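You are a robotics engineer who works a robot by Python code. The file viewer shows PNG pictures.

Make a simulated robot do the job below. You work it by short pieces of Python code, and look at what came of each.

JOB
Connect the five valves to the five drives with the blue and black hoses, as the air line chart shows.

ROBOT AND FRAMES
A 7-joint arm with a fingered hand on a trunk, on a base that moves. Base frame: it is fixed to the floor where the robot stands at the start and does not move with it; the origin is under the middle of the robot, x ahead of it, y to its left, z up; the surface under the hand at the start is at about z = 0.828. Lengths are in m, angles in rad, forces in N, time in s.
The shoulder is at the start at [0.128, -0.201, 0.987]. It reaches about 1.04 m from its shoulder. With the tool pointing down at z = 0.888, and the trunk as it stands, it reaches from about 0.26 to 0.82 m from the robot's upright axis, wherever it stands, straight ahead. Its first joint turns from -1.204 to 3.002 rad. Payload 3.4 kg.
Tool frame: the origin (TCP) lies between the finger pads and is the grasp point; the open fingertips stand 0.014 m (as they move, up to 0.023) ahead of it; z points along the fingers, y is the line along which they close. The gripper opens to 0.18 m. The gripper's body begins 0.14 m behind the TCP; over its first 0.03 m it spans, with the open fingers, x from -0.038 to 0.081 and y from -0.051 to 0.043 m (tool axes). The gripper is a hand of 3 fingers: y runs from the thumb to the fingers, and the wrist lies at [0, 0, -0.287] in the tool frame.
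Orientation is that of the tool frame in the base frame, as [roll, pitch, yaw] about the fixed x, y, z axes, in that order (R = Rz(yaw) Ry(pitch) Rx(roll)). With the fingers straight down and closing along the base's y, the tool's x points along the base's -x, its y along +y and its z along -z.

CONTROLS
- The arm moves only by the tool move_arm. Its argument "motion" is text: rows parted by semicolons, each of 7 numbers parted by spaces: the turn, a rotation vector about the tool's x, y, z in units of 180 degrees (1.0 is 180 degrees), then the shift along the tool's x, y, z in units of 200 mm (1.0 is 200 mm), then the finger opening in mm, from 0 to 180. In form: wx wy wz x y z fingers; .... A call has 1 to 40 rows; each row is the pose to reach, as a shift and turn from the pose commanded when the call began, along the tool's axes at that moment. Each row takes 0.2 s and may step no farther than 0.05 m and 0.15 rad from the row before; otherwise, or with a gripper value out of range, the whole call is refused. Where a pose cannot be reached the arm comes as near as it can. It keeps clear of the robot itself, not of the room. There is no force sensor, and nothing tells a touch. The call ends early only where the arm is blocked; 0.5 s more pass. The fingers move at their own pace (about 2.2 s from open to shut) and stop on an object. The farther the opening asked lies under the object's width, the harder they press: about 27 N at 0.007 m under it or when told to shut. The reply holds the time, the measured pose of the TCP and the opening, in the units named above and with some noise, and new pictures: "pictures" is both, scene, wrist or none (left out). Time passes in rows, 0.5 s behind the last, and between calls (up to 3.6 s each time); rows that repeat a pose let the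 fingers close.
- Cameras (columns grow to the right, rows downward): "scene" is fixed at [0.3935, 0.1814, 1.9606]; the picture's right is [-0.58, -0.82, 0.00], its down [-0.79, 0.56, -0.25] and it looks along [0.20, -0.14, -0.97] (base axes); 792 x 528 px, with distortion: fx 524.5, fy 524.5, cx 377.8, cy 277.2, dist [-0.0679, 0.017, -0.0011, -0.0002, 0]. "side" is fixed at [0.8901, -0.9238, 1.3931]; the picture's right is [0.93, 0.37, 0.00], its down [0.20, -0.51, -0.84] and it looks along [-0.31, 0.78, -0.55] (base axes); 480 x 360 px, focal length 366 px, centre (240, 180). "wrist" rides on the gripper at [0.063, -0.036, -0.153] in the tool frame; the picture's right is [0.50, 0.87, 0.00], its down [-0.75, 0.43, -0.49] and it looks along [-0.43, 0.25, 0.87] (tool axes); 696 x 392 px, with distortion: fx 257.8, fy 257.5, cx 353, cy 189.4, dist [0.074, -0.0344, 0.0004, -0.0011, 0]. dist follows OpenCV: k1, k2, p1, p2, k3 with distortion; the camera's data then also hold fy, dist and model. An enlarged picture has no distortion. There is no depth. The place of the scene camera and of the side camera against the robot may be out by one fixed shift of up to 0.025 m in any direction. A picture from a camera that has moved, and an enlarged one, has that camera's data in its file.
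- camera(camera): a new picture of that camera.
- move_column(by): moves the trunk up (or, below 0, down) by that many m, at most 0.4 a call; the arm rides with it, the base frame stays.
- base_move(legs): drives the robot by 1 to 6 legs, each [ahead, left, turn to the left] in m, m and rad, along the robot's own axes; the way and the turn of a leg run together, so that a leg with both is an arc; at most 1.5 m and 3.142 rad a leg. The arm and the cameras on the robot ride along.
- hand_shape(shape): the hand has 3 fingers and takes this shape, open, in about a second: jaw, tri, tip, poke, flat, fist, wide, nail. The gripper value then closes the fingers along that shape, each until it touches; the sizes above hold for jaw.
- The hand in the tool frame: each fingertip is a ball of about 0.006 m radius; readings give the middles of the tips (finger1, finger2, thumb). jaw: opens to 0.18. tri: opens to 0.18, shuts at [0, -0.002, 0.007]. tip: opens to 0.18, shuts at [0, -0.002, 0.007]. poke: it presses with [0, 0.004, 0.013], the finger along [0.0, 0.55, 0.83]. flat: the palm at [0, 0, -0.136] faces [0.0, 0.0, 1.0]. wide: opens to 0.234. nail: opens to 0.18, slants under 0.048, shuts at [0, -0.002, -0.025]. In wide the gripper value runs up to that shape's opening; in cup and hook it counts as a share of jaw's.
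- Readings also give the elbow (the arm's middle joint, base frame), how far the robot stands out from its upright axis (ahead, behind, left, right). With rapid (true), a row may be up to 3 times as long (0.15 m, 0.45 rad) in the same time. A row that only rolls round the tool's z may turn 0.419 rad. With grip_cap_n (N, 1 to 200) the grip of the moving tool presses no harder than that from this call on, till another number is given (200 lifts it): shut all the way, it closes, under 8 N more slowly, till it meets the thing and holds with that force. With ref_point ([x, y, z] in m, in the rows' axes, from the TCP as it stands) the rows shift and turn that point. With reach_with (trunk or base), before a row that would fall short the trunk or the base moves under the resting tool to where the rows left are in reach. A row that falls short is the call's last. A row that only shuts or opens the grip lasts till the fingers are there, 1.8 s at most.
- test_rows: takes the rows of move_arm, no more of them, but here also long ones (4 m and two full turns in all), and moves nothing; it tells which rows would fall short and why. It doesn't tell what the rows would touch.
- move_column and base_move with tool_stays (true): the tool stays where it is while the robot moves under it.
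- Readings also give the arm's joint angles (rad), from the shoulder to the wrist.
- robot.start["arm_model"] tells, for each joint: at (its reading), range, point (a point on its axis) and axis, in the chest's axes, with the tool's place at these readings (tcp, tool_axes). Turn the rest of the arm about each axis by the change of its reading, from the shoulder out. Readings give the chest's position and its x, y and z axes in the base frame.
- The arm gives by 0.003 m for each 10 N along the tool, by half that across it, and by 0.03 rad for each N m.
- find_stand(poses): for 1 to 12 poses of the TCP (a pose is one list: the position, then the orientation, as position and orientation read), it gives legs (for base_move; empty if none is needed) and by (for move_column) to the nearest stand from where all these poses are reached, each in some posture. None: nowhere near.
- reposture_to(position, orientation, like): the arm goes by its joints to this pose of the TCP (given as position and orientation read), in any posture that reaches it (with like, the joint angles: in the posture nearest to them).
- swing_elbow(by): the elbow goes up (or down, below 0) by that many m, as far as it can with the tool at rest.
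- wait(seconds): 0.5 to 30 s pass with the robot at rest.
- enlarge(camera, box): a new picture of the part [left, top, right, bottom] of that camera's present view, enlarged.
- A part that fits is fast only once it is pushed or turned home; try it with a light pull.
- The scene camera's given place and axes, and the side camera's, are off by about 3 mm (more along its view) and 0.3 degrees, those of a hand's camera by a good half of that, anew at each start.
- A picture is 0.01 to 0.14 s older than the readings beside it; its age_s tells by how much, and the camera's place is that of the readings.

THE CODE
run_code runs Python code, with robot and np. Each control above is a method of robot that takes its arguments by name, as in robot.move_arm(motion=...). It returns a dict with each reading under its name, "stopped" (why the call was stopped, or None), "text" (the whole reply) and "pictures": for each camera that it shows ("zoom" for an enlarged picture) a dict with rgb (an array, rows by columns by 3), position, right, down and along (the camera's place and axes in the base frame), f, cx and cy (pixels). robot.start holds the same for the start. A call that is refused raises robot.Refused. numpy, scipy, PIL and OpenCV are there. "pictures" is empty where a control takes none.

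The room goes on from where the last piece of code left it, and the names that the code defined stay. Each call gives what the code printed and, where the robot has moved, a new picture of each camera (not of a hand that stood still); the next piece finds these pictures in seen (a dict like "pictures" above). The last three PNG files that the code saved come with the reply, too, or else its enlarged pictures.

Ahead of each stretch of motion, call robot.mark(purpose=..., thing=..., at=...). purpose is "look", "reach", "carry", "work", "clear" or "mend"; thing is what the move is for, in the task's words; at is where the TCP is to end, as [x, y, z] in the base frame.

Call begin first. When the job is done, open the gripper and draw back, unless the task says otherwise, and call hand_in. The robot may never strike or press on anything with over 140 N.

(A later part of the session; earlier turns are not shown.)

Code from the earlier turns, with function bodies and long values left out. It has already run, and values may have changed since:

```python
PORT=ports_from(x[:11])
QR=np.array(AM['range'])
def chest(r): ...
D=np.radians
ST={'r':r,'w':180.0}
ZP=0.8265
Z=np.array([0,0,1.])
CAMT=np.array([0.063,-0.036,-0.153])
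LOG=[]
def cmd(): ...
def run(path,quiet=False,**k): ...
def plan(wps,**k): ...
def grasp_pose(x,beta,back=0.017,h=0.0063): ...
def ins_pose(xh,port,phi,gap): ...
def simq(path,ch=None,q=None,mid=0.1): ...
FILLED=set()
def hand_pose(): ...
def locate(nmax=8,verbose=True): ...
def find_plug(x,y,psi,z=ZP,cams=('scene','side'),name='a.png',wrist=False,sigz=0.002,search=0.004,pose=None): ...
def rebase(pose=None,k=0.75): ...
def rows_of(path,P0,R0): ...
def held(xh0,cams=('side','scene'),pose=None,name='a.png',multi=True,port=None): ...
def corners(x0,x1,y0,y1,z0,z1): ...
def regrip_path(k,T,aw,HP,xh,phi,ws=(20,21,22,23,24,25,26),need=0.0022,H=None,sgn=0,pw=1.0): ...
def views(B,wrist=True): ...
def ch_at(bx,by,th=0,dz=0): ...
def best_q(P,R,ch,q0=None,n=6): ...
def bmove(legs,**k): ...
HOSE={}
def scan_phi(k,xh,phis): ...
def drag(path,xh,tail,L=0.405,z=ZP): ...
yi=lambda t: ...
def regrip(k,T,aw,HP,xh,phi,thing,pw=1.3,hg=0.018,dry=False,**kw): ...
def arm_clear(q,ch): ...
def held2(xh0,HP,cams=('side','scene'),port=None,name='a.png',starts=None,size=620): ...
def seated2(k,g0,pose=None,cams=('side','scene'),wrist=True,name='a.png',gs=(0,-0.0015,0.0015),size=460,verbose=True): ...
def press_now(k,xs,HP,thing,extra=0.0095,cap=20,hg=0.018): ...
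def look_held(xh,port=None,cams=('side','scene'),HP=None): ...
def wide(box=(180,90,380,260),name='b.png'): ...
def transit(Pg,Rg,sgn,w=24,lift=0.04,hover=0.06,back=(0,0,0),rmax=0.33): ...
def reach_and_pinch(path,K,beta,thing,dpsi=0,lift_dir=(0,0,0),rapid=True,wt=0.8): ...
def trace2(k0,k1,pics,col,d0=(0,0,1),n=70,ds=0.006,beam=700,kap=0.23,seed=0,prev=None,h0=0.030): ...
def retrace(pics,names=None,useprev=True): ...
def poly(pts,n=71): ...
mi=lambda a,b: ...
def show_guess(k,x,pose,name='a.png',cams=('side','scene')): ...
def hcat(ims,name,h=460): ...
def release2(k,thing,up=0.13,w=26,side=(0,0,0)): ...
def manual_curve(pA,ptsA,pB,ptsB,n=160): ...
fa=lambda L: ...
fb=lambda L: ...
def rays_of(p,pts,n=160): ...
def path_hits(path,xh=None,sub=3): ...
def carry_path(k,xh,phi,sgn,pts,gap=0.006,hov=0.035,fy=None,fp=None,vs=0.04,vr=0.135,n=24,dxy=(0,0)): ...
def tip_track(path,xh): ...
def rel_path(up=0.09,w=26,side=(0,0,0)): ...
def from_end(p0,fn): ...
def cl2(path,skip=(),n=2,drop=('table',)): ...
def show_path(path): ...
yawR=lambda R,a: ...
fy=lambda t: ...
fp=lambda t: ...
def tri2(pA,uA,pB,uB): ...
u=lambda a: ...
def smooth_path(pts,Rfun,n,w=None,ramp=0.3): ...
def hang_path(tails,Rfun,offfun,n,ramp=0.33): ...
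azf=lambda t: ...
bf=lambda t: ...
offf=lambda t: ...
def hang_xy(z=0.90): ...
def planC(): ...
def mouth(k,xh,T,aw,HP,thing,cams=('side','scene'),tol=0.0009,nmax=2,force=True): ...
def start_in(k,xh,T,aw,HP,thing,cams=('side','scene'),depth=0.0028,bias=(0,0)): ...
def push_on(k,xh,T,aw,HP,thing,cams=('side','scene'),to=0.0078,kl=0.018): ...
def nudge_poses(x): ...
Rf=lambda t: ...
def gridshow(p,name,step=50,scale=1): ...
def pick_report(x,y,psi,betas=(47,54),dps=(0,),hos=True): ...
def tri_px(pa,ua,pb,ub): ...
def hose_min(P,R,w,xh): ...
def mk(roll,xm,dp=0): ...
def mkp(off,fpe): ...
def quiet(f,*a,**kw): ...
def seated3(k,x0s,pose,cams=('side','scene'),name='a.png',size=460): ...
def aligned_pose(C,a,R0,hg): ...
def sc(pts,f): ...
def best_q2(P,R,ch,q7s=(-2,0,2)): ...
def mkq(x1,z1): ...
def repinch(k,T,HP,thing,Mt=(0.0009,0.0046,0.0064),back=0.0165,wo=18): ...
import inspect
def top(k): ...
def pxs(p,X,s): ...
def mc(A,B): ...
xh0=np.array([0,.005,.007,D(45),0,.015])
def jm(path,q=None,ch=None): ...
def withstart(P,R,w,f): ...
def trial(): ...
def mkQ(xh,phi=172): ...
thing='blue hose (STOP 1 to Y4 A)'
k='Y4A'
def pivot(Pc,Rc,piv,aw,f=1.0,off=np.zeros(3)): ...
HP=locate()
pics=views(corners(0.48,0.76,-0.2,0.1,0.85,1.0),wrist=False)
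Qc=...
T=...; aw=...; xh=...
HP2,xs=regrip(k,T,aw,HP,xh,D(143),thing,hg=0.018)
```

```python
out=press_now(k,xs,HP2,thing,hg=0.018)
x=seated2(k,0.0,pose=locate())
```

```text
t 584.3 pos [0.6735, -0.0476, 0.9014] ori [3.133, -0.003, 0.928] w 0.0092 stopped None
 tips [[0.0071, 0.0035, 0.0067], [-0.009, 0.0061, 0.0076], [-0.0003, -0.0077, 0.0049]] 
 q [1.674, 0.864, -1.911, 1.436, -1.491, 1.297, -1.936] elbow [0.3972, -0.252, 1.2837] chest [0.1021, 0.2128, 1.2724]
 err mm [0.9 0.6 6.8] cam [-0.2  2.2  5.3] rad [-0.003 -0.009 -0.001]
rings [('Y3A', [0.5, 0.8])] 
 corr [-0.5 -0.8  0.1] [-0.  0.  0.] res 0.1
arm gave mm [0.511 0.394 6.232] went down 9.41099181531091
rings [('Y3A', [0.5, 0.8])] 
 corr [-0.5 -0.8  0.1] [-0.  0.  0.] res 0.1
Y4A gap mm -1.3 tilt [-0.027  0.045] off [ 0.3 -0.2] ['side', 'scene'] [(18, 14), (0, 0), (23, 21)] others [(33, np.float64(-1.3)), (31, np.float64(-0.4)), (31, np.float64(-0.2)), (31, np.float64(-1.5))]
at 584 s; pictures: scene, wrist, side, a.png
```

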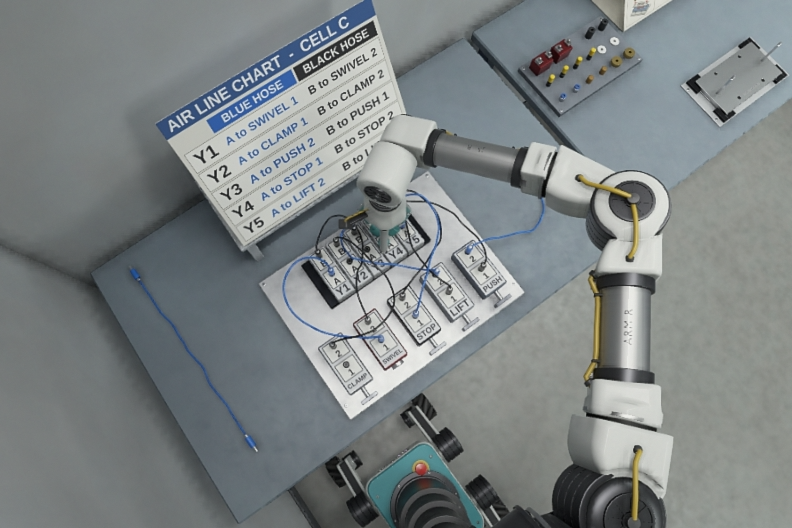

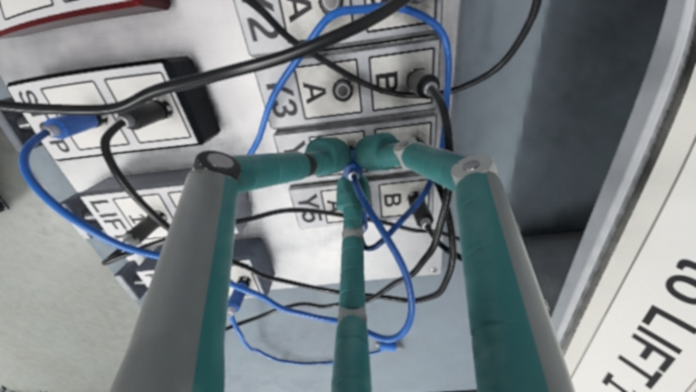

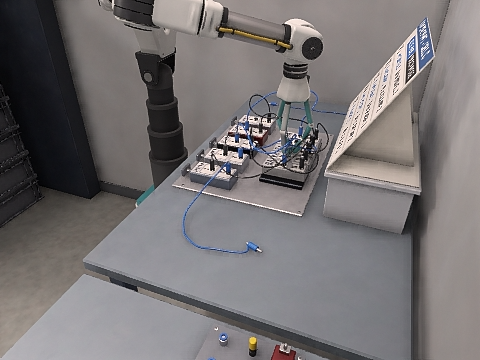

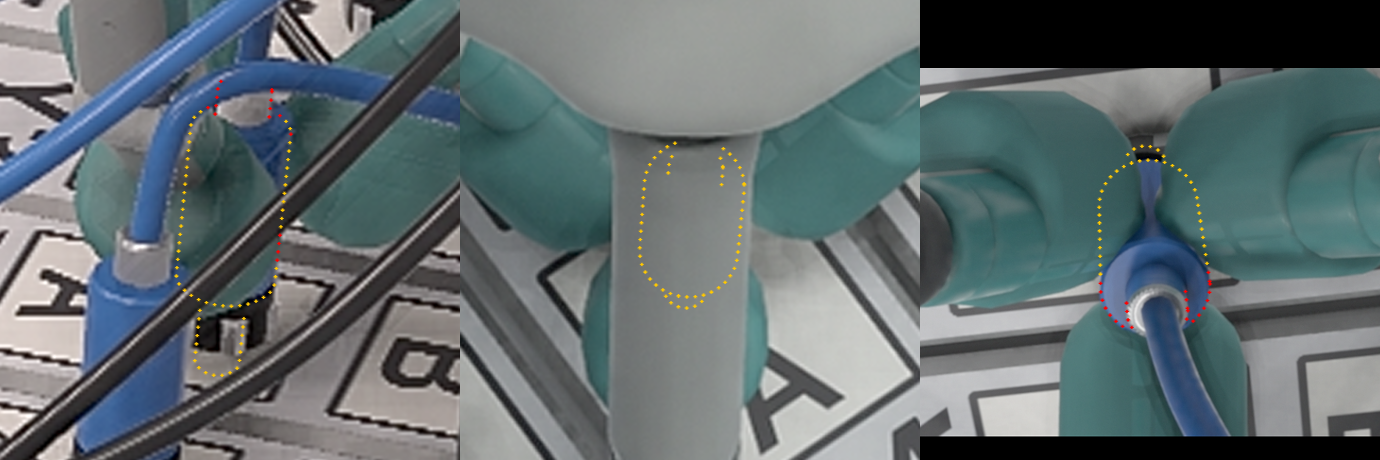

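```python
K=find_plug(0.4849,0.426,D(182.6),cams=('scene','side'),search=0.003)
Kf=find_plug(0.945,0.448,D(2),cams=('scene',),search=0.004,name='b.png')
scan_phi('CLAMP1',xh0,[90,105,120,135,150,165,180])
Pg,Rg=grasp_pose([K[0],K[1],K[3]],D(47)); print(Pg,best_q(Pg,Rg,chest(ST['r'])))
```

```text
plug [0.485 0.426 0.827] psi 182.2 pitch -2.0 [(101, 75), (95, 68)]
plug [0.941 0.449 0.826] psi 3.4 pitch -1.4 [(92, 86)]
90 [('CLAMP2', 7), ('board', 39)] slant {} hover {} upright {'p': (-6, 'f1m'), 'k5': (4, 'f1m')} q 0.2
105 [('CLAMP2', 11), ('board', 39)] slant {} hover {} upright {'p': (-3, 'f1m'), 'k5': (-2, 'f1m')} q 0.27
120 [('CLAMP2', 17), ('board', 39)] slant {} hover {} upright {'k5': (-4, 'f1m')} q 0.27
135 [('CLAMP2', 23), ('board', 39)] slant {} hover {} upright {} q 0.3
150 [('CLAMP2', 26), ('board', 39)] slant {} hover {} upright {} q 0.32
165 [('CLAMP2', 30), ('board', 39)] slant {} hover {} upright {'p': (4, 'f2m'), 'k5': (0, 'f2p')} q 0.23
180 [('CLAMP2', 34), ('board', 39)] slant {} hover {} upright {'p': (-3, 'f2m'), 'k5': (-8, 'f2p')} q 0.08
[0.489 0.426 0.836] (np.float64(-0.20419874480630457), array([ 1.23 , -0.371, -1.815,  0.287, -1.113,  1.82 , -2.497]))
at 584 s; pictures: a.png, b.png
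```

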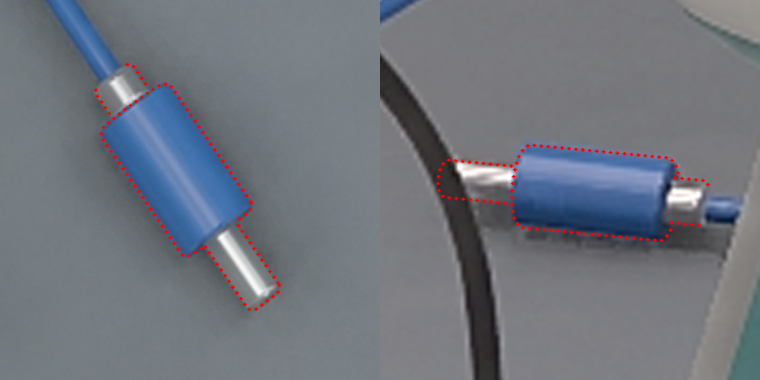

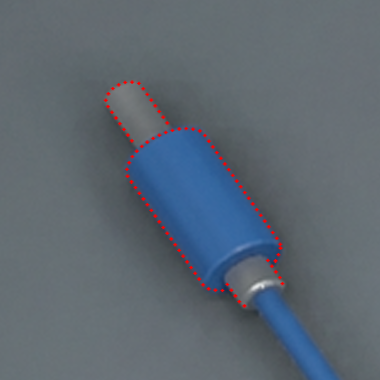

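```python
print(QR.T); print(chest(ST['r']))
```

```text
[[-1.152 -0.401 -2.566  0.035 -2.862 -2.007 -3.002]
 [ 2.967  2.566  2.566  2.513  2.862  2.007  3.002]]
(array([0.102, 0.213, 1.272]), array([[ 1.   , -0.01 ,  0.024],
       [ 0.01 ,  1.   , -0.004],
       [-0.024,  0.004,  1.   ]]))
at 584 s; pictures: none, as the robot has not moved
```

```python
poses={'near':grasp_pose([0.485,0.426,D(182.2)],D(47)),'C1_140':ins_pose(xh0,PORT['CLAMP1'],D(140),0.0),'C1_155':ins_pose(xh0,PORT['CLAMP1'],D(155),0.0),'tail':grasp_pose([0.82,0.39,D(35)],D(47)),
 'Y2A':ins_pose(xh0,PORT['Y2A'],D(183),0.0),'R':grasp_pose([0.688,-0.38,D(350)],D(47)),'Y3A':ins_pose(xh0,PORT['Y3A'],D(180),0.0),'far':grasp_pose([0.941,0.449,D(3.4)],D(47))}
for bx,by,th,dz in [(0.094,0.213,0.011,0),(0.094,0.29,0.011,0),(0.094,0.33,0.011,0),(0.094,0.37,0.011,0),(0.06,0.33,0.011,0),(0.094,0.33,0.011,0.04),(0.06,0.26,0.25,0)]:
    ch=ch_at(bx,by,th,dz); print((bx,by,th,dz),{n:round(float(best_q2(P,R,ch)[0]),2) for n,(P,R) in poses.items()})
```

```text
(0.094, 0.213, 0.011, 0) {'near': -0.19, 'C1_140': 0.3, 'C1_155': 0.33, 'tail': 0.58, 'Y2A': 0.26, 'R': 1.04, 'Y3A': 0.27, 'far': -3.58}
(0.094, 0.29, 0.011, 0) {'near': 0.22, 'C1_140': 0.33, 'C1_155': 0.17, 'tail': 0.73, 'Y2A': 0.32, 'R': 1.12, 'Y3A': 0.35, 'far': -0.21}
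(0.094, 0.33, 0.011, 0) {'near': 0.25, 'C1_140': 0.25, 'C1_155': 0.09, 'tail': 0.76, 'Y2A': 0.38, 'R': 1.04, 'Y3A': 0.41, 'far': 0.23}
(0.094, 0.37, 0.011, 0) {'near': 0.26, 'C1_140': 0.18, 'C1_155': 0.02, 'tail': 0.8, 'Y2A': 0.44, 'R': 0.9, 'Y3A': 0.49, 'far': 0.37}
(0.06, 0.33, 0.011, 0) {'near': 0.17, 'C1_140': 0.32, 'C1_155': 0.16, 'tail': 0.8, 'Y2A': 0.42, 'R': 0.91, 'Y3A': 0.45, 'far': -1.39}
(0.094, 0.33, 0.011, 0.04) {'near': 0.25, 'C1_140': 0.27, 'C1_155': 0.15, 'tail': 0.73, 'Y2A': 0.28, 'R': 1.0, 'Y3A': 0.31, 'far': 0.08}
(0.06, 0.26, 0.25, 0) {'near': 0.25, 'C1_140': 0.3, 'C1_155': 0.19, 'tail': 0.68, 'Y2A': 0.28, 'R': 0.52, 'Y3A': 0.3, 'far': -0.12}
at 584 s; pictures: none, as the robot has not moved
```

```python
p=rel_path(0.15,30,(-0.015,0.02,0)); path_hits(p); print(cl2(p,skip=(k,),n=3))
robot.mark(purpose='clear',thing=thing,at=list(map(float,p[-1][0])))
r=run(p,grip_cap_n=5)
x=seated2(k,0.0,pose=locate())
print(FILLED)
```

```text
hose hits: [(np.float64(0.3), {'b1': (0, 'f2m'), 'k4': (-2, 'f1m')}), (np.float64(0.7), {'b1': (-1, 'f2m'), 'k4': (-3, 'f1m')}), (np.float64(1.0), {'b1': (0, 'f2m'), 'k4': (-5, 'f1m')}), (np.float64(1.3), {'b1': (1, 'f2d'), 'k4': (-4, 'f1m')}), (np.float64(1.7), {'b1': (2, 'f2d'), 'k4': (-4, 'f1m')}), (np.float64(2.0), {'b1': (3, 'f2d'), 'k4': (-3, 'f1m')}), (np.float64(2.3), {'k4': (0, 'f1m')})]
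[('Y5A', -2), ('Y4B', 8), ('Y3B', 17)]
t 586.1 pos [0.6573, -0.0275, 1.0514] ori [3.137, -0.002, 0.929] w 0.0303 stopped None
 tips [[0.0188, 0.0109, 0.0065], [-0.0188, 0.0108, 0.0079], [0.0007, -0.0222, 0.008]] 
 q [1.904, 0.874, -1.862, 1.52, -1.381, 1.531, -1.876] elbow [0.3818, -0.2586, 1.3516] chest [0.1032, 0.2108, 1.2759]
 err mm [-0.3  0.7  0.7] cam [-1.8  1.2  1.5] rad [-0.001 -0.005  0.   ]
rings [('Y2A', [-1.0, 0.6]), ('Y3A', [-1.0, 0.6])] 
 corr [ 0.8 -0.5  0. ] [-0.001 -0.001 -0.   ] res 0.2
Y4A gap mm 1.1 tilt [-0.015  0.03 ] off [-0.1  0.5] ['side', 'scene'] [(57, 30), (20, 15), (50, 37)] others [(68, np.float64(1.1)), (67, np.float64(0.3)), (64, np.float64(0.4)), (64, np.float64(0.4))]
{'PUSH2', 'Y5A', 'LIFT2', 'Y4B', 'Y2B', 'CLAMP2', 'Y1B', 'STOP2', 'Y3B', 'Y1A', 'STOP1', 'SWIVEL2', 'Y4A', 'Y5B', 'SWIVEL1', 'LIFT1', 'PUSH1'}
at 586 s; pictures: scene, wrist, side, a.png
```

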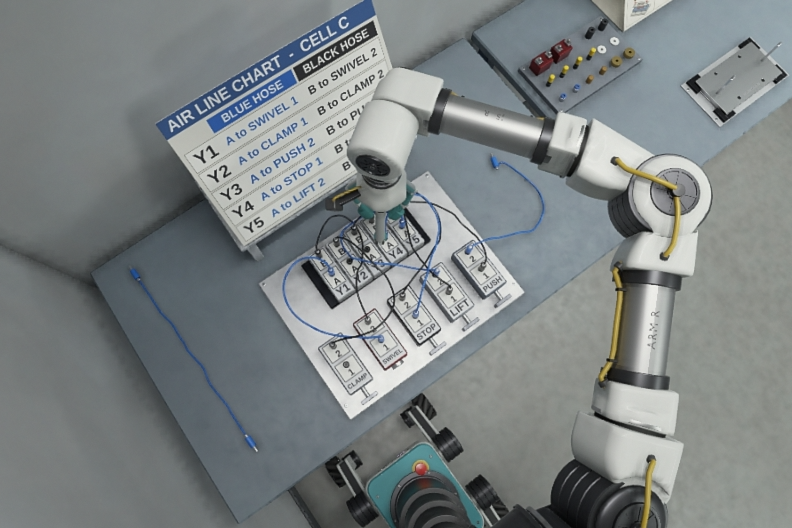

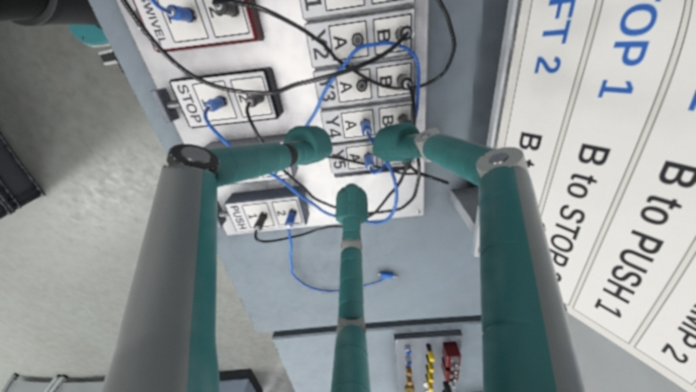

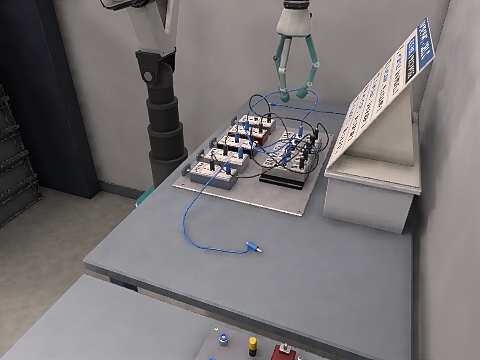

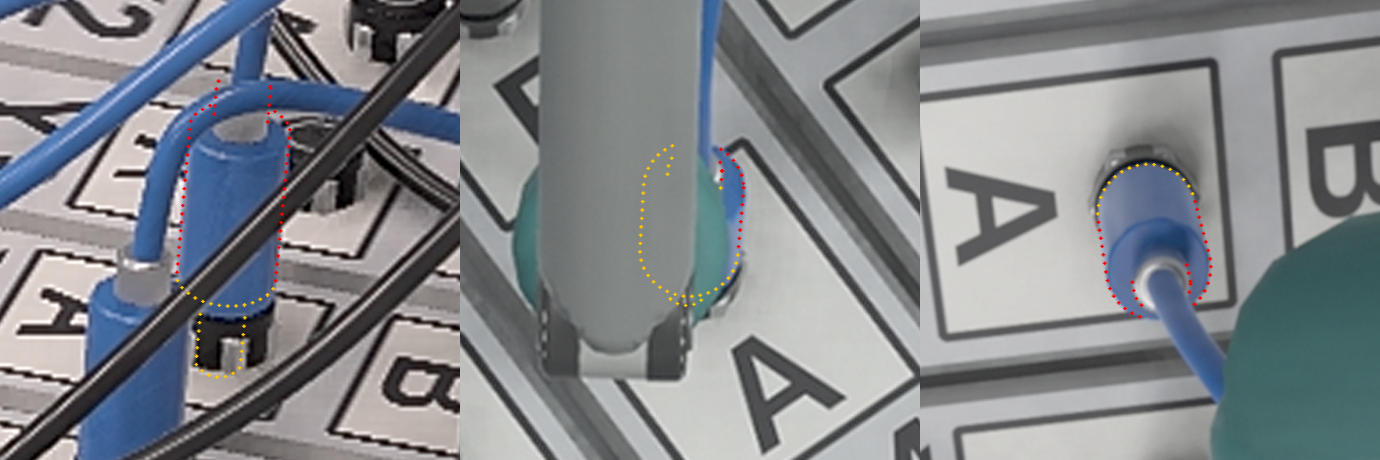

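```python
thing='blue hose (CLAMP 1 to Y2 A)'
rebase(k=0.85)
Pg,Rg=grasp_pose([K[0],K[1],K[3]],D(47))
robot.mark(purpose='reach',thing=thing,at=list(map(float,Pg)))
r=bmove([[0.0,0.09,0.0]])
print(ST['r']['text'])
pT=transit(Pg,Rg,-1,lift=0.02,hover=0.08); show_path(pT); jm(pT); path_hits(pT); print(cl2(pT,n=4)); print(robot.test_rows(motion=rows_of(pT,*cmd()))['text'])
```

```text
None 587.8 [0.0933, 0.3089, 0.012] [0.657 0.065 1.052]
clock: 587.8
position: [0.6566, 0.0647, 1.0521]
orientation: [3.135, 0.0, 0.93]
width: 0.0303
shape: jaw
fingertips: [[0.0188, 0.0109, 0.0065], [-0.0188, 0.0108, 0.0079], [0.0007, -0.0222, 0.008]]
joint angles: [1.906, 0.873, -1.862, 1.52, -1.381, 1.532, -1.876]
elbow: [0.3849, -0.1643, 1.3506]
trunk travel left (down, up): [-0.382, 0.16]
robot x, y, heading: [0.0933, 0.3089, 0.012]
stands out: [0.646, 0.272, 0.268, 0.56]
chest position: [0.1023, 0.3051, 1.2754]
chest axes: [[0.9997, 0.0099, -0.0243], [-0.0099, 0.9999, 0.0039], [0.0243, -0.0037, 0.9997]]
roll -0.68 steps [0.042 0.1   0.074]
0 [0.652 0.075 1.058] az 144 tilt 1 29.5
1 [0.641 0.1   1.055] az 147 tilt 4 29.0
2 [0.626 0.136 1.047] az 151 tilt 8 28.5
3 [0.611 0.171 1.037] az 155 tilt 12 28.0
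4 [0.596 0.207 1.026] az 160 tilt 17 27.5
5 [0.58  0.243 1.014] az 164 tilt 21 27.0
6 [0.565 0.278 1.001] az 168 tilt 25 26.5
7 [0.55  0.314 0.986] az 172 tilt 30 26.0
8 [0.535 0.349 0.972] az 175 tilt 34 25.5
9 [0.519 0.385 0.957] az 179 tilt 38 25.0
10 [0.508 0.412 0.944] az 181 tilt 41 24.5
11 [0.502 0.427 0.935] az 182 tilt 43 24.0
12 [0.502 0.427 0.915] az 182 tilt 43 24.0
13 [0.502 0.427 0.887] az 182 tilt 43 24.0
14 [0.502 0.427 0.866] az 182 tilt 43 24.0
15 [0.502 0.427 0.855] az 182 tilt 43 24
min margins [1.09 0.35 0.72 0.69 1.49 0.21 0.6 ] err 0.0001 max dq 0.1
hose hits: []
[('wallL', 69), ('CLAMP2', 111), ('Y1A', 131), ('CLAMP', 136)]
every row is in reach
fingertips at the last pose, as now bent (base frame): [[0.504, 0.445, 0.842], [0.506, 0.407, 0.842], [0.48, 0.426, 0.863]]
at 588 s; pictures: scene, wrist, side
```

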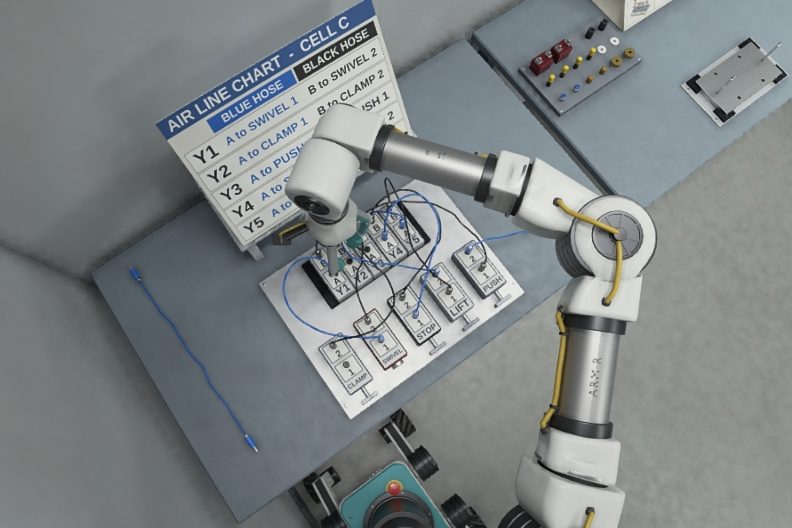

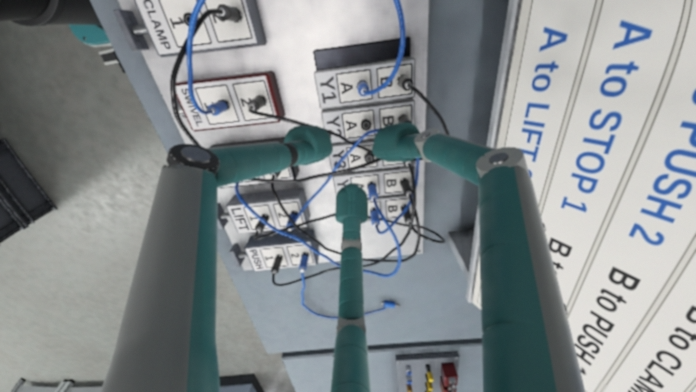

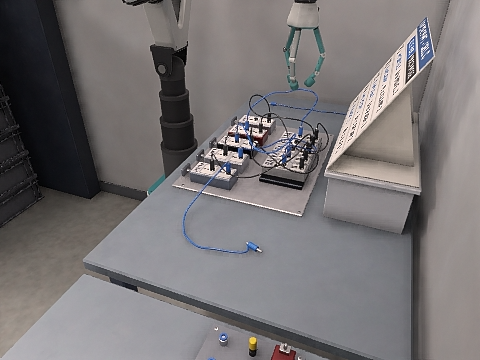

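```python
S=simq(pT); print([arm_clear(s[:7],chest(ST['r'])) for s in S[::3]])
for i in [4,22,33,46,62,73,81,90,98,107,118,127,132,138,153,157,168,174,195,206,219]:
    a,b=LOG[i-1],LOG[i]; R=a['cmd'][1]; camz=(a['cam']['position']-R@CAMT)
    tp=np.array(a['r']['fingertips'])*1000
    print(i,'w %.1f'%(b['r']['width']*1000),'cmdz %.1f measz %.1f camz %.1f'%(a['cmd'][0][2]*1000,a['meas'][0][2]*1000,camz[2]*1000),'tilt %.1f'%np.degrees(np.arccos(-R[2,2])),'w0 %.1f'%(a['r']['width']*1000),'span %.1f'%(tp[0,0]-tp[1,0]),'mid',np.round((tp[0]+tp[1])/2,1),'th',tp[2],np.round(a['cmd'][0][:2],2))
```

```text
[0.238, 0.218, 0.179, 0.119, 0.076, 0.074]
4 w 10.4 cmdz 855.5 measz 854.9 camz 855.4 tilt 46.0 w0 13.3 span 24.2 mid [-0.1  6.6  7.2] th [  0.1 -13.2   7.9] [ 0.93 -0.34]
22 w 11.4 cmdz 835.5 measz 835.6 camz 836.1 tilt 46.0 w0 13.8 span 22.2 mid [0.8 5.1 6.7] th [ -0.9 -13.1   6.9] [ 0.63 -0.29]
33 w 9.9 cmdz 835.5 measz 834.8 camz 836.7 tilt 46.0 w0 12.7 span 23.6 mid [0.1 4.6 6.4] th [  0.4 -13.3   6.6] [0.45 0.28]
46 w 10.8 cmdz 835.4 measz 835.8 camz 836.3 tilt 40.0 w0 12.6 span 22.2 mid [-0.2  4.8  7.2] th [ -0.1 -13.2   7.1] [0.72 0.28]
62 w 12.1 cmdz 835.4 measz 836.5 camz 836.4 tilt 39.0 w0 13.5 span 21.3 mid [0.8 4.3 6.6] th [ 0.  -9.6  6.1] [ 0.45 -0.37]
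73 w 12.6 cmdz 835.4 measz 835.5 camz 836.9 tilt 38.0 w0 12.2 span 22.1 mid [-0.1  4.8  7. ] th [  0.7 -12.8   6.5] [ 0.72 -0.31]
81 w 11.7 cmdz 835.4 measz 835.7 camz 835.8 tilt 43.0 w0 14.3 span 23.2 mid [-0.4  4.9  7.2] th [  0.3 -13.6   6.9] [ 0.44 -0.42]
90 w 11.1 cmdz 835.4 measz 835.6 camz 836.2 tilt 43.0 w0 14.1 span 23.3 mid [0.1 4.9 6.8] th [  0.  -12.9   6.4] [ 0.76 -0.31]
98 w 14.6 cmdz 835.4 measz 835.3 camz 836.3 tilt 43.0 w0 14.8 span 22.0 mid [0.3 4.4 6. ] th [-0.3 -9.1  6.1] [ 0.51 -0.35]
107 w 15.9 cmdz 835.4 measz 834.5 camz 835.8 tilt 43.0 w0 16.4 span 21.5 mid [-0.1  4.2  5.9] th [ -0.1 -10.3   5.6] [ 0.83 -0.38]
118 w 13.8 cmdz 835.4 measz 833.9 camz 833.5 tilt 43.0 w0 15.6 span 20.1 mid [0.3 4.4 5.8] th [-0.2 -9.5  5.8] [ 0.44 -0.47]
127 w 13.1 cmdz 835.4 measz 835.8 camz 836.2 tilt 42.0 w0 14.7 span 21.2 mid [-0.5  4.9  6.4] th [ 0.4 -8.8  4.8] [0.88 0.36]
132 w 11.3 cmdz 835.4 measz 836.8 camz 837.2 tilt 40.0 w0 12.3 span 24.0 mid [-0.1  5.6  7. ] th [ -0.4 -14.    8.3] [0.5  0.33]
138 w 17.7 cmdz 834.6 measz 835.1 camz 835.5 tilt 43.0 w0 17.7 span 23.1 mid [-0.2  4.4  5.5] th [  0.  -10.8   5.2] [0.92 0.37]
153 w 12.7 cmdz 834.6 measz 834.7 camz 834.2 tilt 39.0 w0 15.0 span 22.2 mid [-0.4  3.8  6.1] th [  0.2 -11.8   7.6] [0.83 0.36]
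157 w 16.4 cmdz 834.6 measz 833.5 camz 834.2 tilt 43.0 w0 17.2 span 21.2 mid [0.1 4.2 5.4] th [  0.1 -10.1   5.1] [0.54 0.31]
168 w 16.0 cmdz 834.6 measz 834.8 camz 834.5 tilt 43.0 w0 16.6 span 22.9 mid [0.3 4.3 6.1] th [-0.5 -9.7  5.4] [0.94 0.3 ]
174 w 9.5 cmdz 834.6 measz 834.1 camz 834.0 tilt 43.0 w0 13.6 span 21.0 mid [0.4 3.  6.6] th [ 0.6 -9.5  6. ] [ 0.58 -0.3 ]
195 w 13.6 cmdz 834.6 measz 835.6 camz 834.5 tilt 43.0 w0 14.8 span 21.7 mid [-0.3  4.2  6.4] th [-0.1 -9.3  4.9] [ 0.74 -0.34]
206 w 11.6 cmdz 834.6 measz 835.6 camz 836.1 tilt 43.0 w0 14.4 span 23.2 mid [-0.1  4.9  7.5] th [  0.8 -13.9   6.8] [0.88 0.42]
219 w 9.9 cmdz 834.6 measz 836.3 camz 837.3 tilt 43.0 w0 12.5 span 22.7 mid [-0.5  5.5  6.8] th [  0.5 -13.7   9. ] [0.42 0.32]
at 588 s; pictures: none, as the robot has not moved
```

```python
def reach2(path,K,beta,thing,wt=0.8,rapid=True):
    Pg,Rg=grasp_pose([K[0],K[1],K[3]],beta); robot.mark(purpose='reach',thing=thing,at=list(map(float,Pg)))
    r=run(path,rapid=rapid)
    if r['stopped'] or ST.get('bad'): return None
    xw=find_plug(K[0],K[1],K[3],z=ZP,cams=(),wrist=True,sigz=1e-4,search=0,name='c.png'); d=(xw[:2]-K[:2])*1000; print('wrist - fixed',d,np.degrees(xw[3]-K[3]))
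    if np.hypot(*d)>3 or abs(xw[3]-K[3])>D(4): print('moved?'); return None
    rebase(k=0.85)
    return np.r_[xw[:2]*wt+K[:2]*(1-wt),(K[3]+xw[3])/2]
def pinch2(x,beta,thing,back=0.016,press=0.001,w0=24):
    Pg,Rg=grasp_pose(x,beta,back); robot.mark(purpose='reach',thing=thing,at=list(map(float,Pg)))
    run(plan([(Pg+Z*0.009-Rg[:,2]*0.002,Rg,w0,0.35),(Pg+Z*0.0035,Rg,w0,0.2)],blend=0.3))
    P,R=hand_pose(); print('near-table error mm',np.round(1000*(P-cmd()[0]),1)); rebase((P,R),k=0.9)
    r=run([(Pg+Z*0.0005,Rg,w0),(Pg-Z*press,Rg,13.5),(Pg-Z*press,Rg,13.5)],grip_cap_n=5); tp=np.array(r['fingertips'])
    print('span',tp[0,0]-tp[1,0],'w',r['width'],'thumb',tp[2],'z',hand_pose()[0][2]); return Pg,Rg,r
def lift2(Pg,Rg,thing,lift=0.025,d=(0,0,0)):
    d=np.array(d,float); robot.mark(purpose='carry',thing=thing,at=list(map(float,Pg+Z*lift+d)))
    r=run([(Pg+Z*0.002,Rg,13.5),(Pg+Z*0.008+d*0.2,Rg,13.5),(Pg+Z*(lift*0.7)+d*0.6,Rg,13.5),(Pg+Z*lift+d,Rg,9)])
    HP=hand_pose(); return held([0,.005,.007,D(44),0,.015],pose=HP)
ST['bad']=False
xg=reach2(pT,K,D(47),thing)
if xg is not None:
    Pg,Rg,r=pinch2(xg,D(47),thing)
    tp=np.array(r['fingertips'])
    if 0.0195<tp[0,0]-tp[1,0]<0.027 and tp[2,1]>-0.0118:
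        res=lift2(Pg,Rg,thing); print(ST['r']['width'])
```

```text
t 591.5 pos [0.4994, 0.4257, 0.8548] ori [-2.392, -0.001, 1.607] w 0.024 stopped None
 tips [[0.0169, 0.0101, 0.0071], [-0.0156, 0.0099, 0.0077], [0.0007, -0.0187, 0.0085]] 
 q [1.337, -0.045, -1.873, 0.768, -1.019, 1.728, -2.386] elbow [0.4875, 0.1622, 1.1685] chest [0.1034, 0.3075, 1.2751]
 err mm [-2.1 -0.9 -0.5] cam [-1.1 -0.6  0.6] rad [ 0.001 -0.001 -0.003]
plug [0.483 0.425 0.827] psi 182.7 pitch -0.0 [(79, 61)]
wrist - fixed [-2.029 -0.955] 0.40832494751119686
t 593.3 pos [0.4877, 0.425, 0.8395] ori [-2.39, -0.002, 1.617] w 0.0241 stopped None
 tips [[0.0176, 0.0084, 0.0074], [-0.016, 0.0088, 0.0065], [0.0007, -0.0187, 0.0085]] 
 q [1.312, -0.033, -1.878, 0.803, -1.037, 1.696, -2.375] elbow [0.4847, 0.155, 1.1578] chest [0.1032, 0.3075, 1.2751]
 err mm [ 1.1 -0.4 -0.1] cam [ 1.2  1.4 -0.2] rad [0.002 0.001 0.004]
near-table error mm [ 1.2  0.5 -0.2]
t 594.5 pos [0.4869, 0.4249, 0.8353] ori [-2.39, -0.002, 1.618] w 0.0131 stopped None
 tips [[0.0123, 0.0048, 0.007], [-0.0119, 0.0052, 0.0072], [-0.0001, -0.013, 0.0068]] 
 q [1.307, -0.037, -1.88, 0.794, -1.038, 1.696, -2.382] elbow [0.4849, 0.1548, 1.1592] chest [0.1019, 0.308, 1.2743]
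 err mm [ 0.3 -0.5  0.2] cam [1.9 0.4 0. ] rad [0.002 0.001 0.004]
span 0.0242 w 0.0131 thumb [-0.    -0.013  0.007] z 0.8352056003998365
at 595 s; pictures: scene, wrist, side, c.png
```

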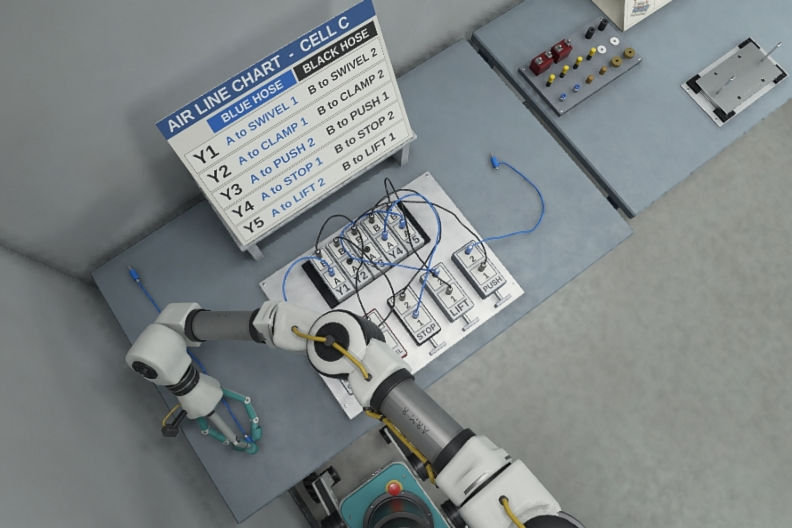

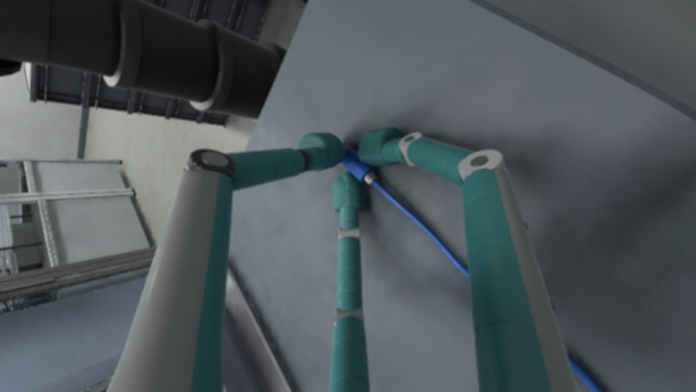

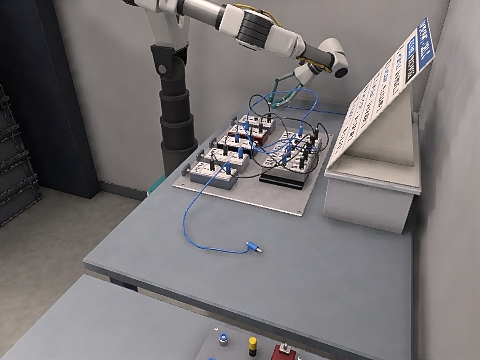

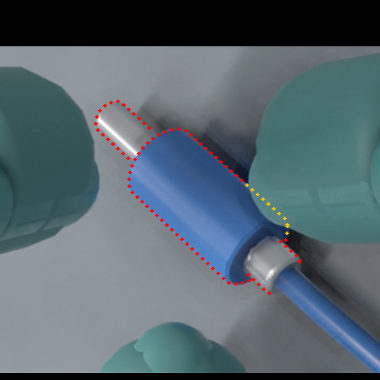

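```python
HP=hand_pose()
xh,T,aw,_=held2(np.array([0,0.007,0.007,D(47),0,0.016]),HP,cams=('scene',),starts=12,size=520)
print(HP[0],T,aw)
```

```text
60 [1. 7. 7.] beta 49.7 side 1.1 back 16.2 [-1.4  0.4 -0. ] [(55, 49), (37, 18)] [0.459 0.425 0.827] [-0.998 -0.027  0.048]
57 [1. 7. 7.] beta 50.0 side 1.3 back 16.2 [-1.4  0.4 -0. ] [(55, 47), (37, 18)] [0.459 0.425 0.827] [-0.998 -0.025  0.053]
55 [1.3 6.4 6.7] beta 49.7 side 1.1 back 15.7 [-0.4  0.4 -0.4] [(55, 47), (34, 16)] [0.46  0.426 0.827] [-0.998 -0.027  0.049]
[0.488 0.425 0.835] [0.459 0.425 0.827] [-0.998 -0.027  0.048]
at 595 s; pictures: a.png
```

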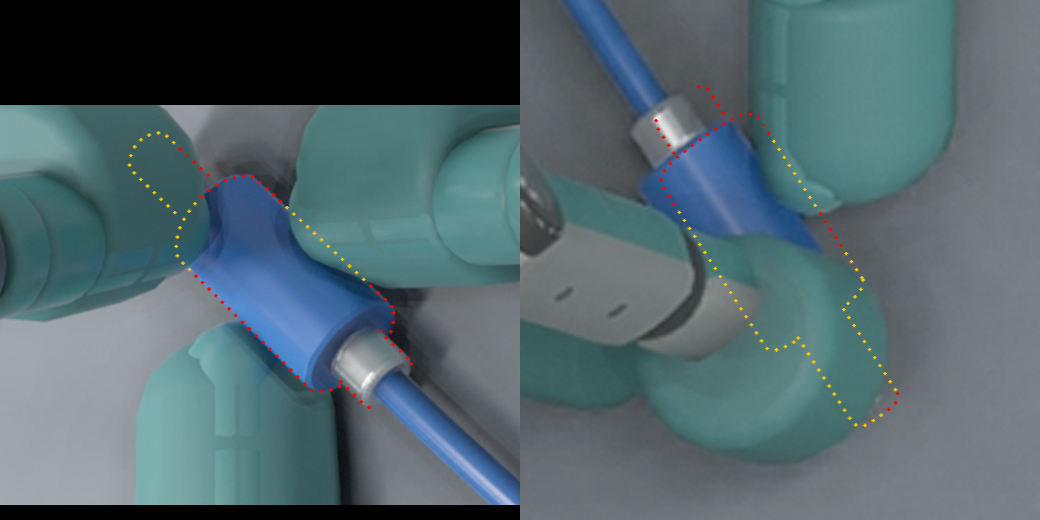

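```python
Pc,Rc=cmd()
robot.mark(purpose='reach',thing=thing,at=list(map(float,Pc-Z*0.0018)))
r=run([(Pc-Z*0.0018,Rc,13.5),(Pc-Z*0.0018,Rc,9),(Pc-Z*0.0018,Rc,9)],grip_cap_n=5)
tp=np.array(r['fingertips']); print(r['width'],tp)
if 0.018<tp[0,0]-tp[1,0]<0.027:
    robot.mark(purpose='carry',thing=thing,at=list(map(float,Pg+Z*0.025)))
    r=run([(Pg+Z*0.002,Rg,9),(Pg+Z*0.008,Rg,9),(Pg+Z*0.017,Rg,9),(Pg+Z*0.025,Rg,9)])
    HP=hand_pose(); xh,T,aw,_=held2(np.array([0.001,.005,.0066,D(45),0,.015]),HP,cams=('scene','side'),starts=12,size=460); print(r['width'])
```

```text
t 595.7 pos [0.487, 0.4258, 0.8348] ori [-2.395, -0.002, 1.609] w 0.0132 stopped None
 tips [[0.0105, 0.0036, 0.0054], [-0.0117, 0.004, 0.0059], [0.0002, -0.0105, 0.0065]] 
 q [1.306, -0.033, -1.878, 0.801, -1.04, 1.688, -2.372] elbow [0.4835, 0.1554, 1.1627] chest [0.1017, 0.308, 1.2742]
 err mm [0.4 0.4 1.5] cam [0.7 1.1 2.1] rad [ 0.002 -0.004 -0.004]
0.0132 [[ 0.011  0.004  0.005]
 [-0.012  0.004  0.006]
 [ 0.    -0.011  0.006]]
t 597.1 pos [0.4871, 0.4239, 0.8609] ori [-2.395, 0.003, 1.608] w 0.0121 stopped None
 tips [[0.0107, 0.005, 0.0075], [-0.01, 0.005, 0.007], [0.0001, -0.0077, 0.0055]] 
 q [1.344, -0.007, -1.855, 0.869, -1.031, 1.702, -2.325] elbow [0.4879, 0.1461, 1.1703] chest [0.1024, 0.3079, 1.2742]
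 err mm [ 0.5 -1.5 -0.2] cam [ 0.2 -0.4  1.9] rad [-0.003 -0.004 -0.005]
56 [1.4 5.6 6.6] beta 48.0 side -0.5 back 14.2 [ 0.5  0.  -0.4] [(34, 26), (37, 24), (47, 20)] [0.46  0.425 0.854] [-0.999 -0.046  0.013]
34 [1.5 5.4 6.7] beta 43.8 side -2.0 back 14.9 [-0.2 -0.2 -0.2] [(35, 22), (38, 13), (51, 20)] [0.459 0.424 0.852] [-0.996 -0.073 -0.06 ]
31 [0.9 6.7 7.1] beta 47.1 side -0.5 back 15.1 [-0.5 -0.5  0.2] [(32, 27), (37, 6), (48, 18)] [0.459 0.424 0.852] [-0.999 -0.046 -0.002]
0.0121
at 597 s; pictures: scene, wrist, side, a.png
```

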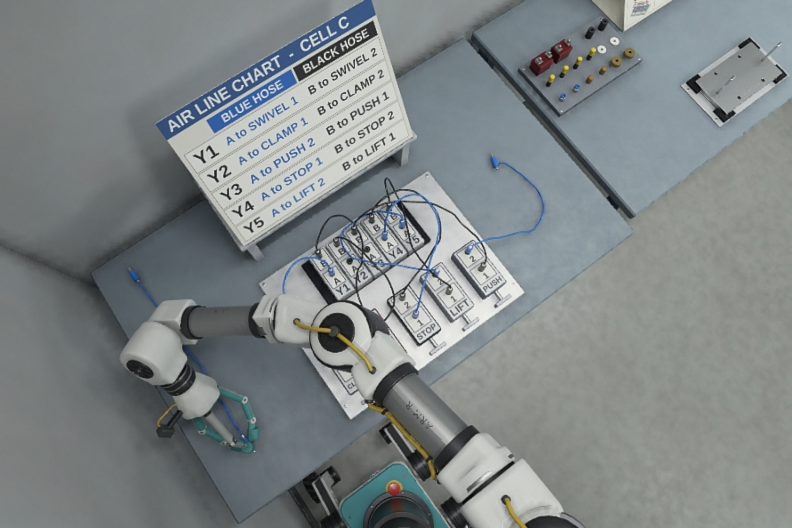

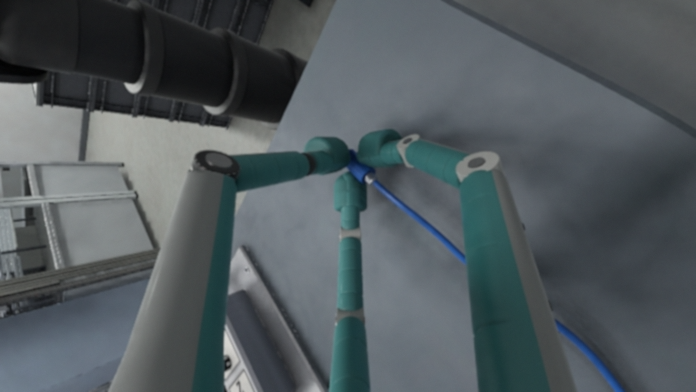

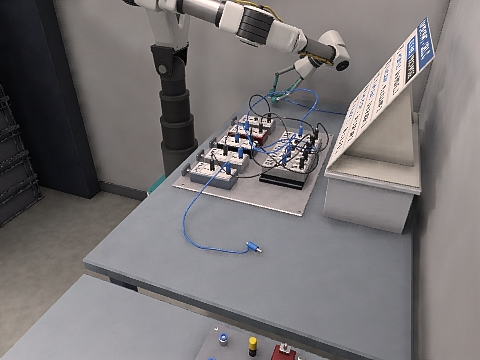

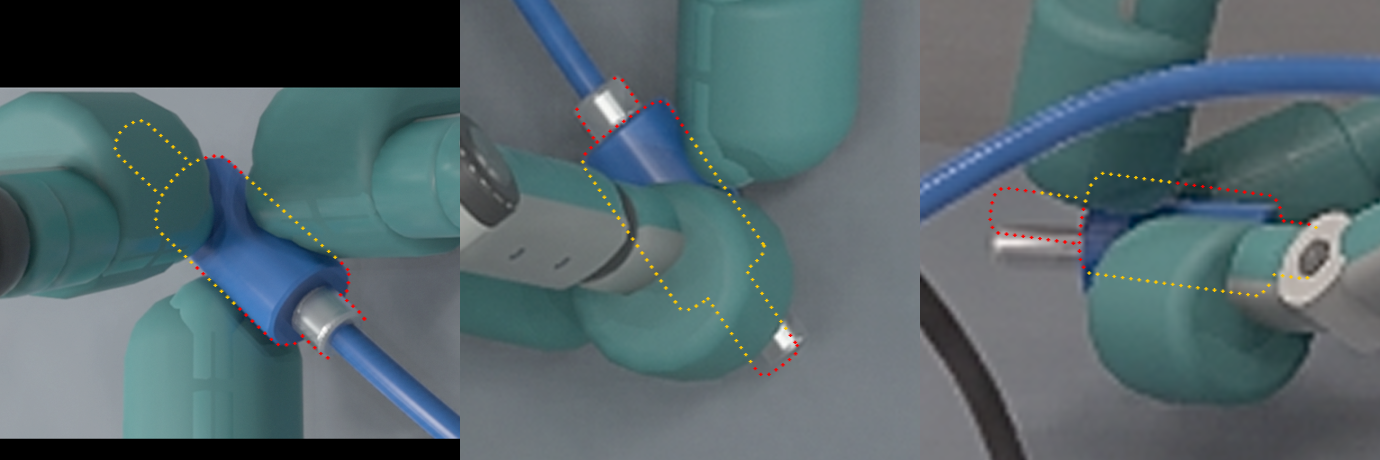

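```python
xh,T,aw,_=held2(np.array([0.001,.006,.0072,D(41),0,.0152]),HP,cams=('scene','side'),starts=16,size=460)
def mkC(xh,phi=142):
    pts=[(0.49,0.37,0.905),(0.492,0.28,0.945),(0.494,0.21,0.955)]
    return quiet(carry_path,'CLAMP1',xh,D(phi),-1,pts,hov=0.028,fy=lambda t:np.clip((t-0.03)/0.75,0,1),fp=lambda t:np.interp(t,[0,0.15,0.9,1],[0,0.05,0.97,1]))
pC,Pi,Ri=mkC(xh); show_path(pC); jm(pC); path_hits(pC,xh); print(cl2(pC,skip=('CLAMP1',),n=4)); print(drag(pC,xh,(0.915,0.447))); print(robot.test_rows(motion=rows_of(pC,*cmd()))['text'])
```

```text
55 [1.  6.6 7.3] beta 42.9 side -2.1 back 14.9 [0.8 0.1 0.7] [(33, 27), (39, 14), (51, 30)] [0.459 0.424 0.85 ] [-0.994 -0.073 -0.075]
52 [1.  6.7 7.3] beta 42.9 side -1.9 back 14.9 [0.8 0.2 0.7] [(33, 28), (39, 15), (49, 25)] [0.459 0.424 0.85 ] [-0.995 -0.071 -0.076]
51 [0.9 6.7 7.3] beta 43.2 side -2.0 back 15.0 [0.8 0.1 0.7] [(33, 28), (39, 13), (49, 26)] [0.459 0.424 0.85 ] [-0.995 -0.071 -0.07 ]
0 [0.488 0.412 0.873] az 180 tilt 41 9.0
1 [0.489 0.391 0.89 ] az 176 tilt 36 9.0
2 [0.49  0.374 0.902] az 172 tilt 30 9.0
3 [0.49  0.359 0.911] az 168 tilt 23 9.0
4 [0.491 0.343 0.92 ] az 165 tilt 16 9.0
5 [0.491 0.326 0.929] az 161 tilt 9 9.0
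6 [0.491 0.309 0.936] az 158 tilt 2 9.0
7 [0.492 0.292 0.942] az 155 tilt 5 9.0
8 [0.492 0.274 0.946] az 151 tilt 12 9.0
9 [0.493 0.256 0.95 ] az 148 tilt 19 9.0
10 [0.493 0.237 0.953] az 145 tilt 26 9.0
11 [0.494 0.218 0.954] az 144 tilt 33 9.0
12 [0.492 0.196 0.945] az 144 tilt 40 9.0
13 [0.49  0.181 0.922] az 144 tilt 43 9.0
14 [0.489 0.178 0.905] az 144 tilt 43 9
min margins [1.07 0.47 0.34 0.21 0.74 0.33 0.73] err 0.0 max dq 0.2
hose hits: []
[('CLAMP', 25), ('CLAMP2', 31), ('SWIVEL', 59), ('board', 59)]
(array([0.819, 0.407]), np.float64(35.766291544915426))
every row is in reach
fingertips at the last pose, as now bent (base frame): [[0.502, 0.182, 0.904], [0.489, 0.165, 0.904], [0.488, 0.179, 0.895]]
at 597 s; pictures: scene, wrist, side, a.png
```

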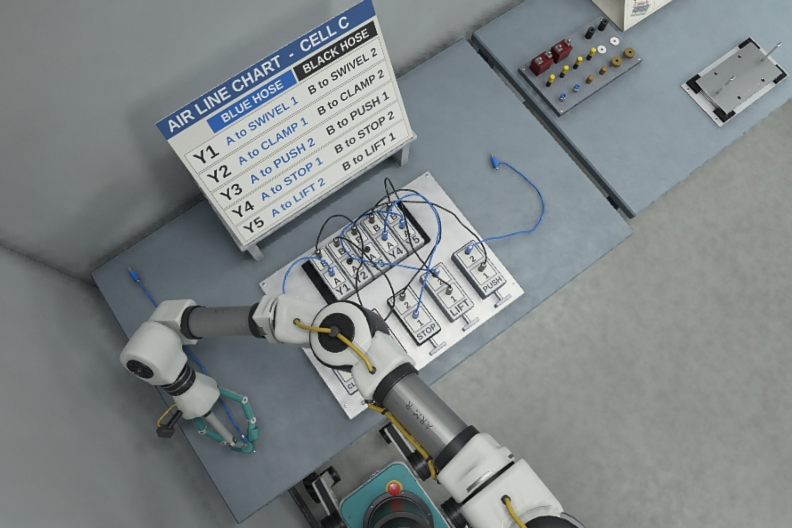

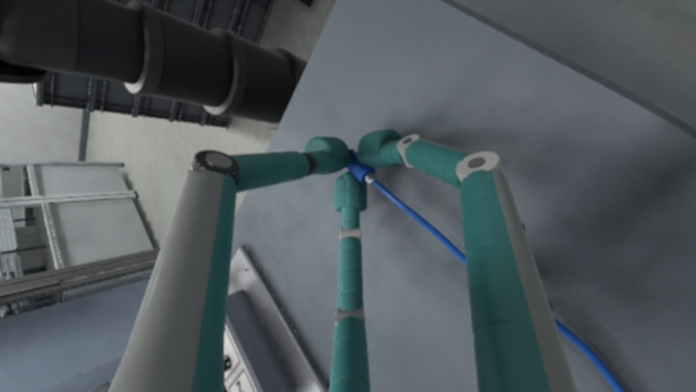

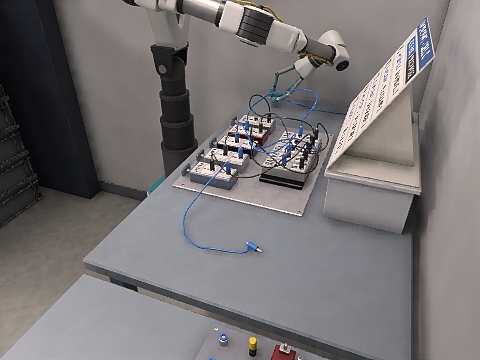

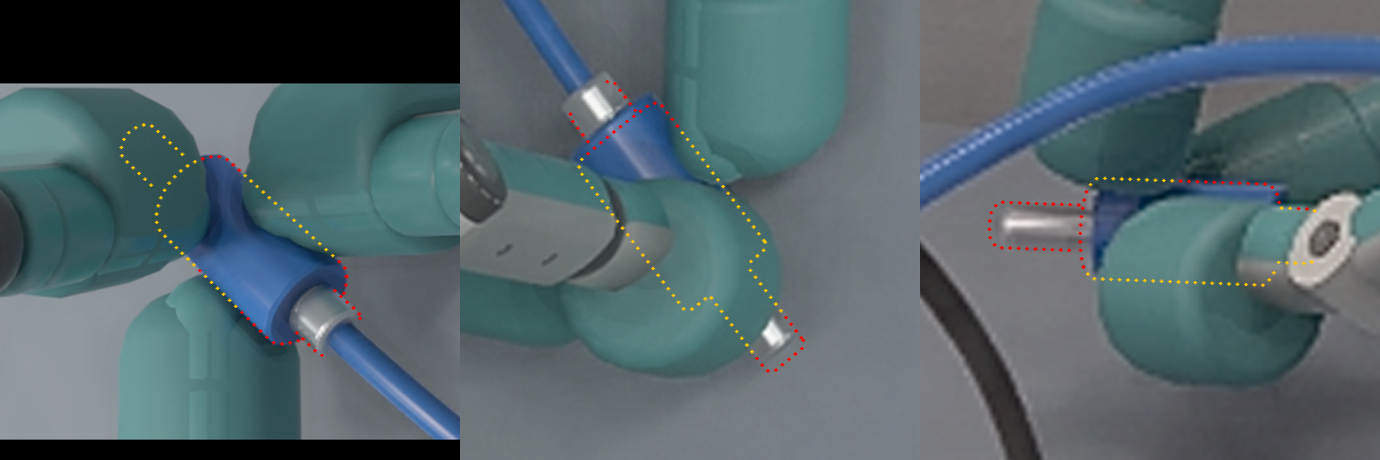

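```python
k='CLAMP1'
robot.mark(purpose='carry',thing=thing,at=list(map(float,Pi)))
r=run(pC); print(r['width'])
HP=locate()
xh,T,aw,_=look_held(xh,HP=HP)
print(np.round(1000*(T-PORT[k]),1),aw)
```

```text
t 600.6 pos [0.4899, 0.1783, 0.9042] ori [2.387, -0.037, 0.941] w 0.0107 stopped None
 tips [[0.0084, 0.0023, 0.0062], [-0.0094, 0.0032, 0.0061], [0.0, -0.0062, 0.0048]] 
 q [1.796, 0.169, -2.231, 2.279, -2.124, 1.681, -0.288] elbow [0.4994, 0.0753, 1.3379] chest [0.1019, 0.3072, 1.2773]
 err mm [ 0.8  0.2 -0.9] cam [ 1.4  1.1 -1.3] rad [-0.003 -0.005 -0.   ]
0.0107
rings [] 
 corr [0. 0. 0.] [0. 0. 0.] res None
in hand M [0.5 5.  7.1] beta 50.0 side -1.9 back 16.9 shift [ 0.1 -0.2  1. ] ['side'] [(20, 7), (59, 24)] 
 tip [0.495 0.176 0.873] axis [-0.093  0.072 -0.993]
22 [0.8 5.5 7. ] beta 45.9 side 2.0 back 15.7 [-0.4 -0.2 -0.1] [(24, 11), (57, 25)] [0.498 0.176 0.874] [ 0.004  0.085 -0.996]
20 [0.7 6.1 7.4] beta 49.8 side 1.0 back 16.4 [0.3 0.1 0.2] [(23, 11), (57, 23)] [0.497 0.177 0.874] [-0.061  0.112 -0.992]
19 [0.8 5.8 7.3] beta 48.9 side 0.3 back 16.1 [0.3 0.1 0.2] [(23, 8), (57, 25)] [0.497 0.177 0.874] [-0.055  0.092 -0.994]
[0.3 3.3 3.9] [ 0.004  0.085 -0.996]
at 601 s; pictures: scene, wrist, side, a.png
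```

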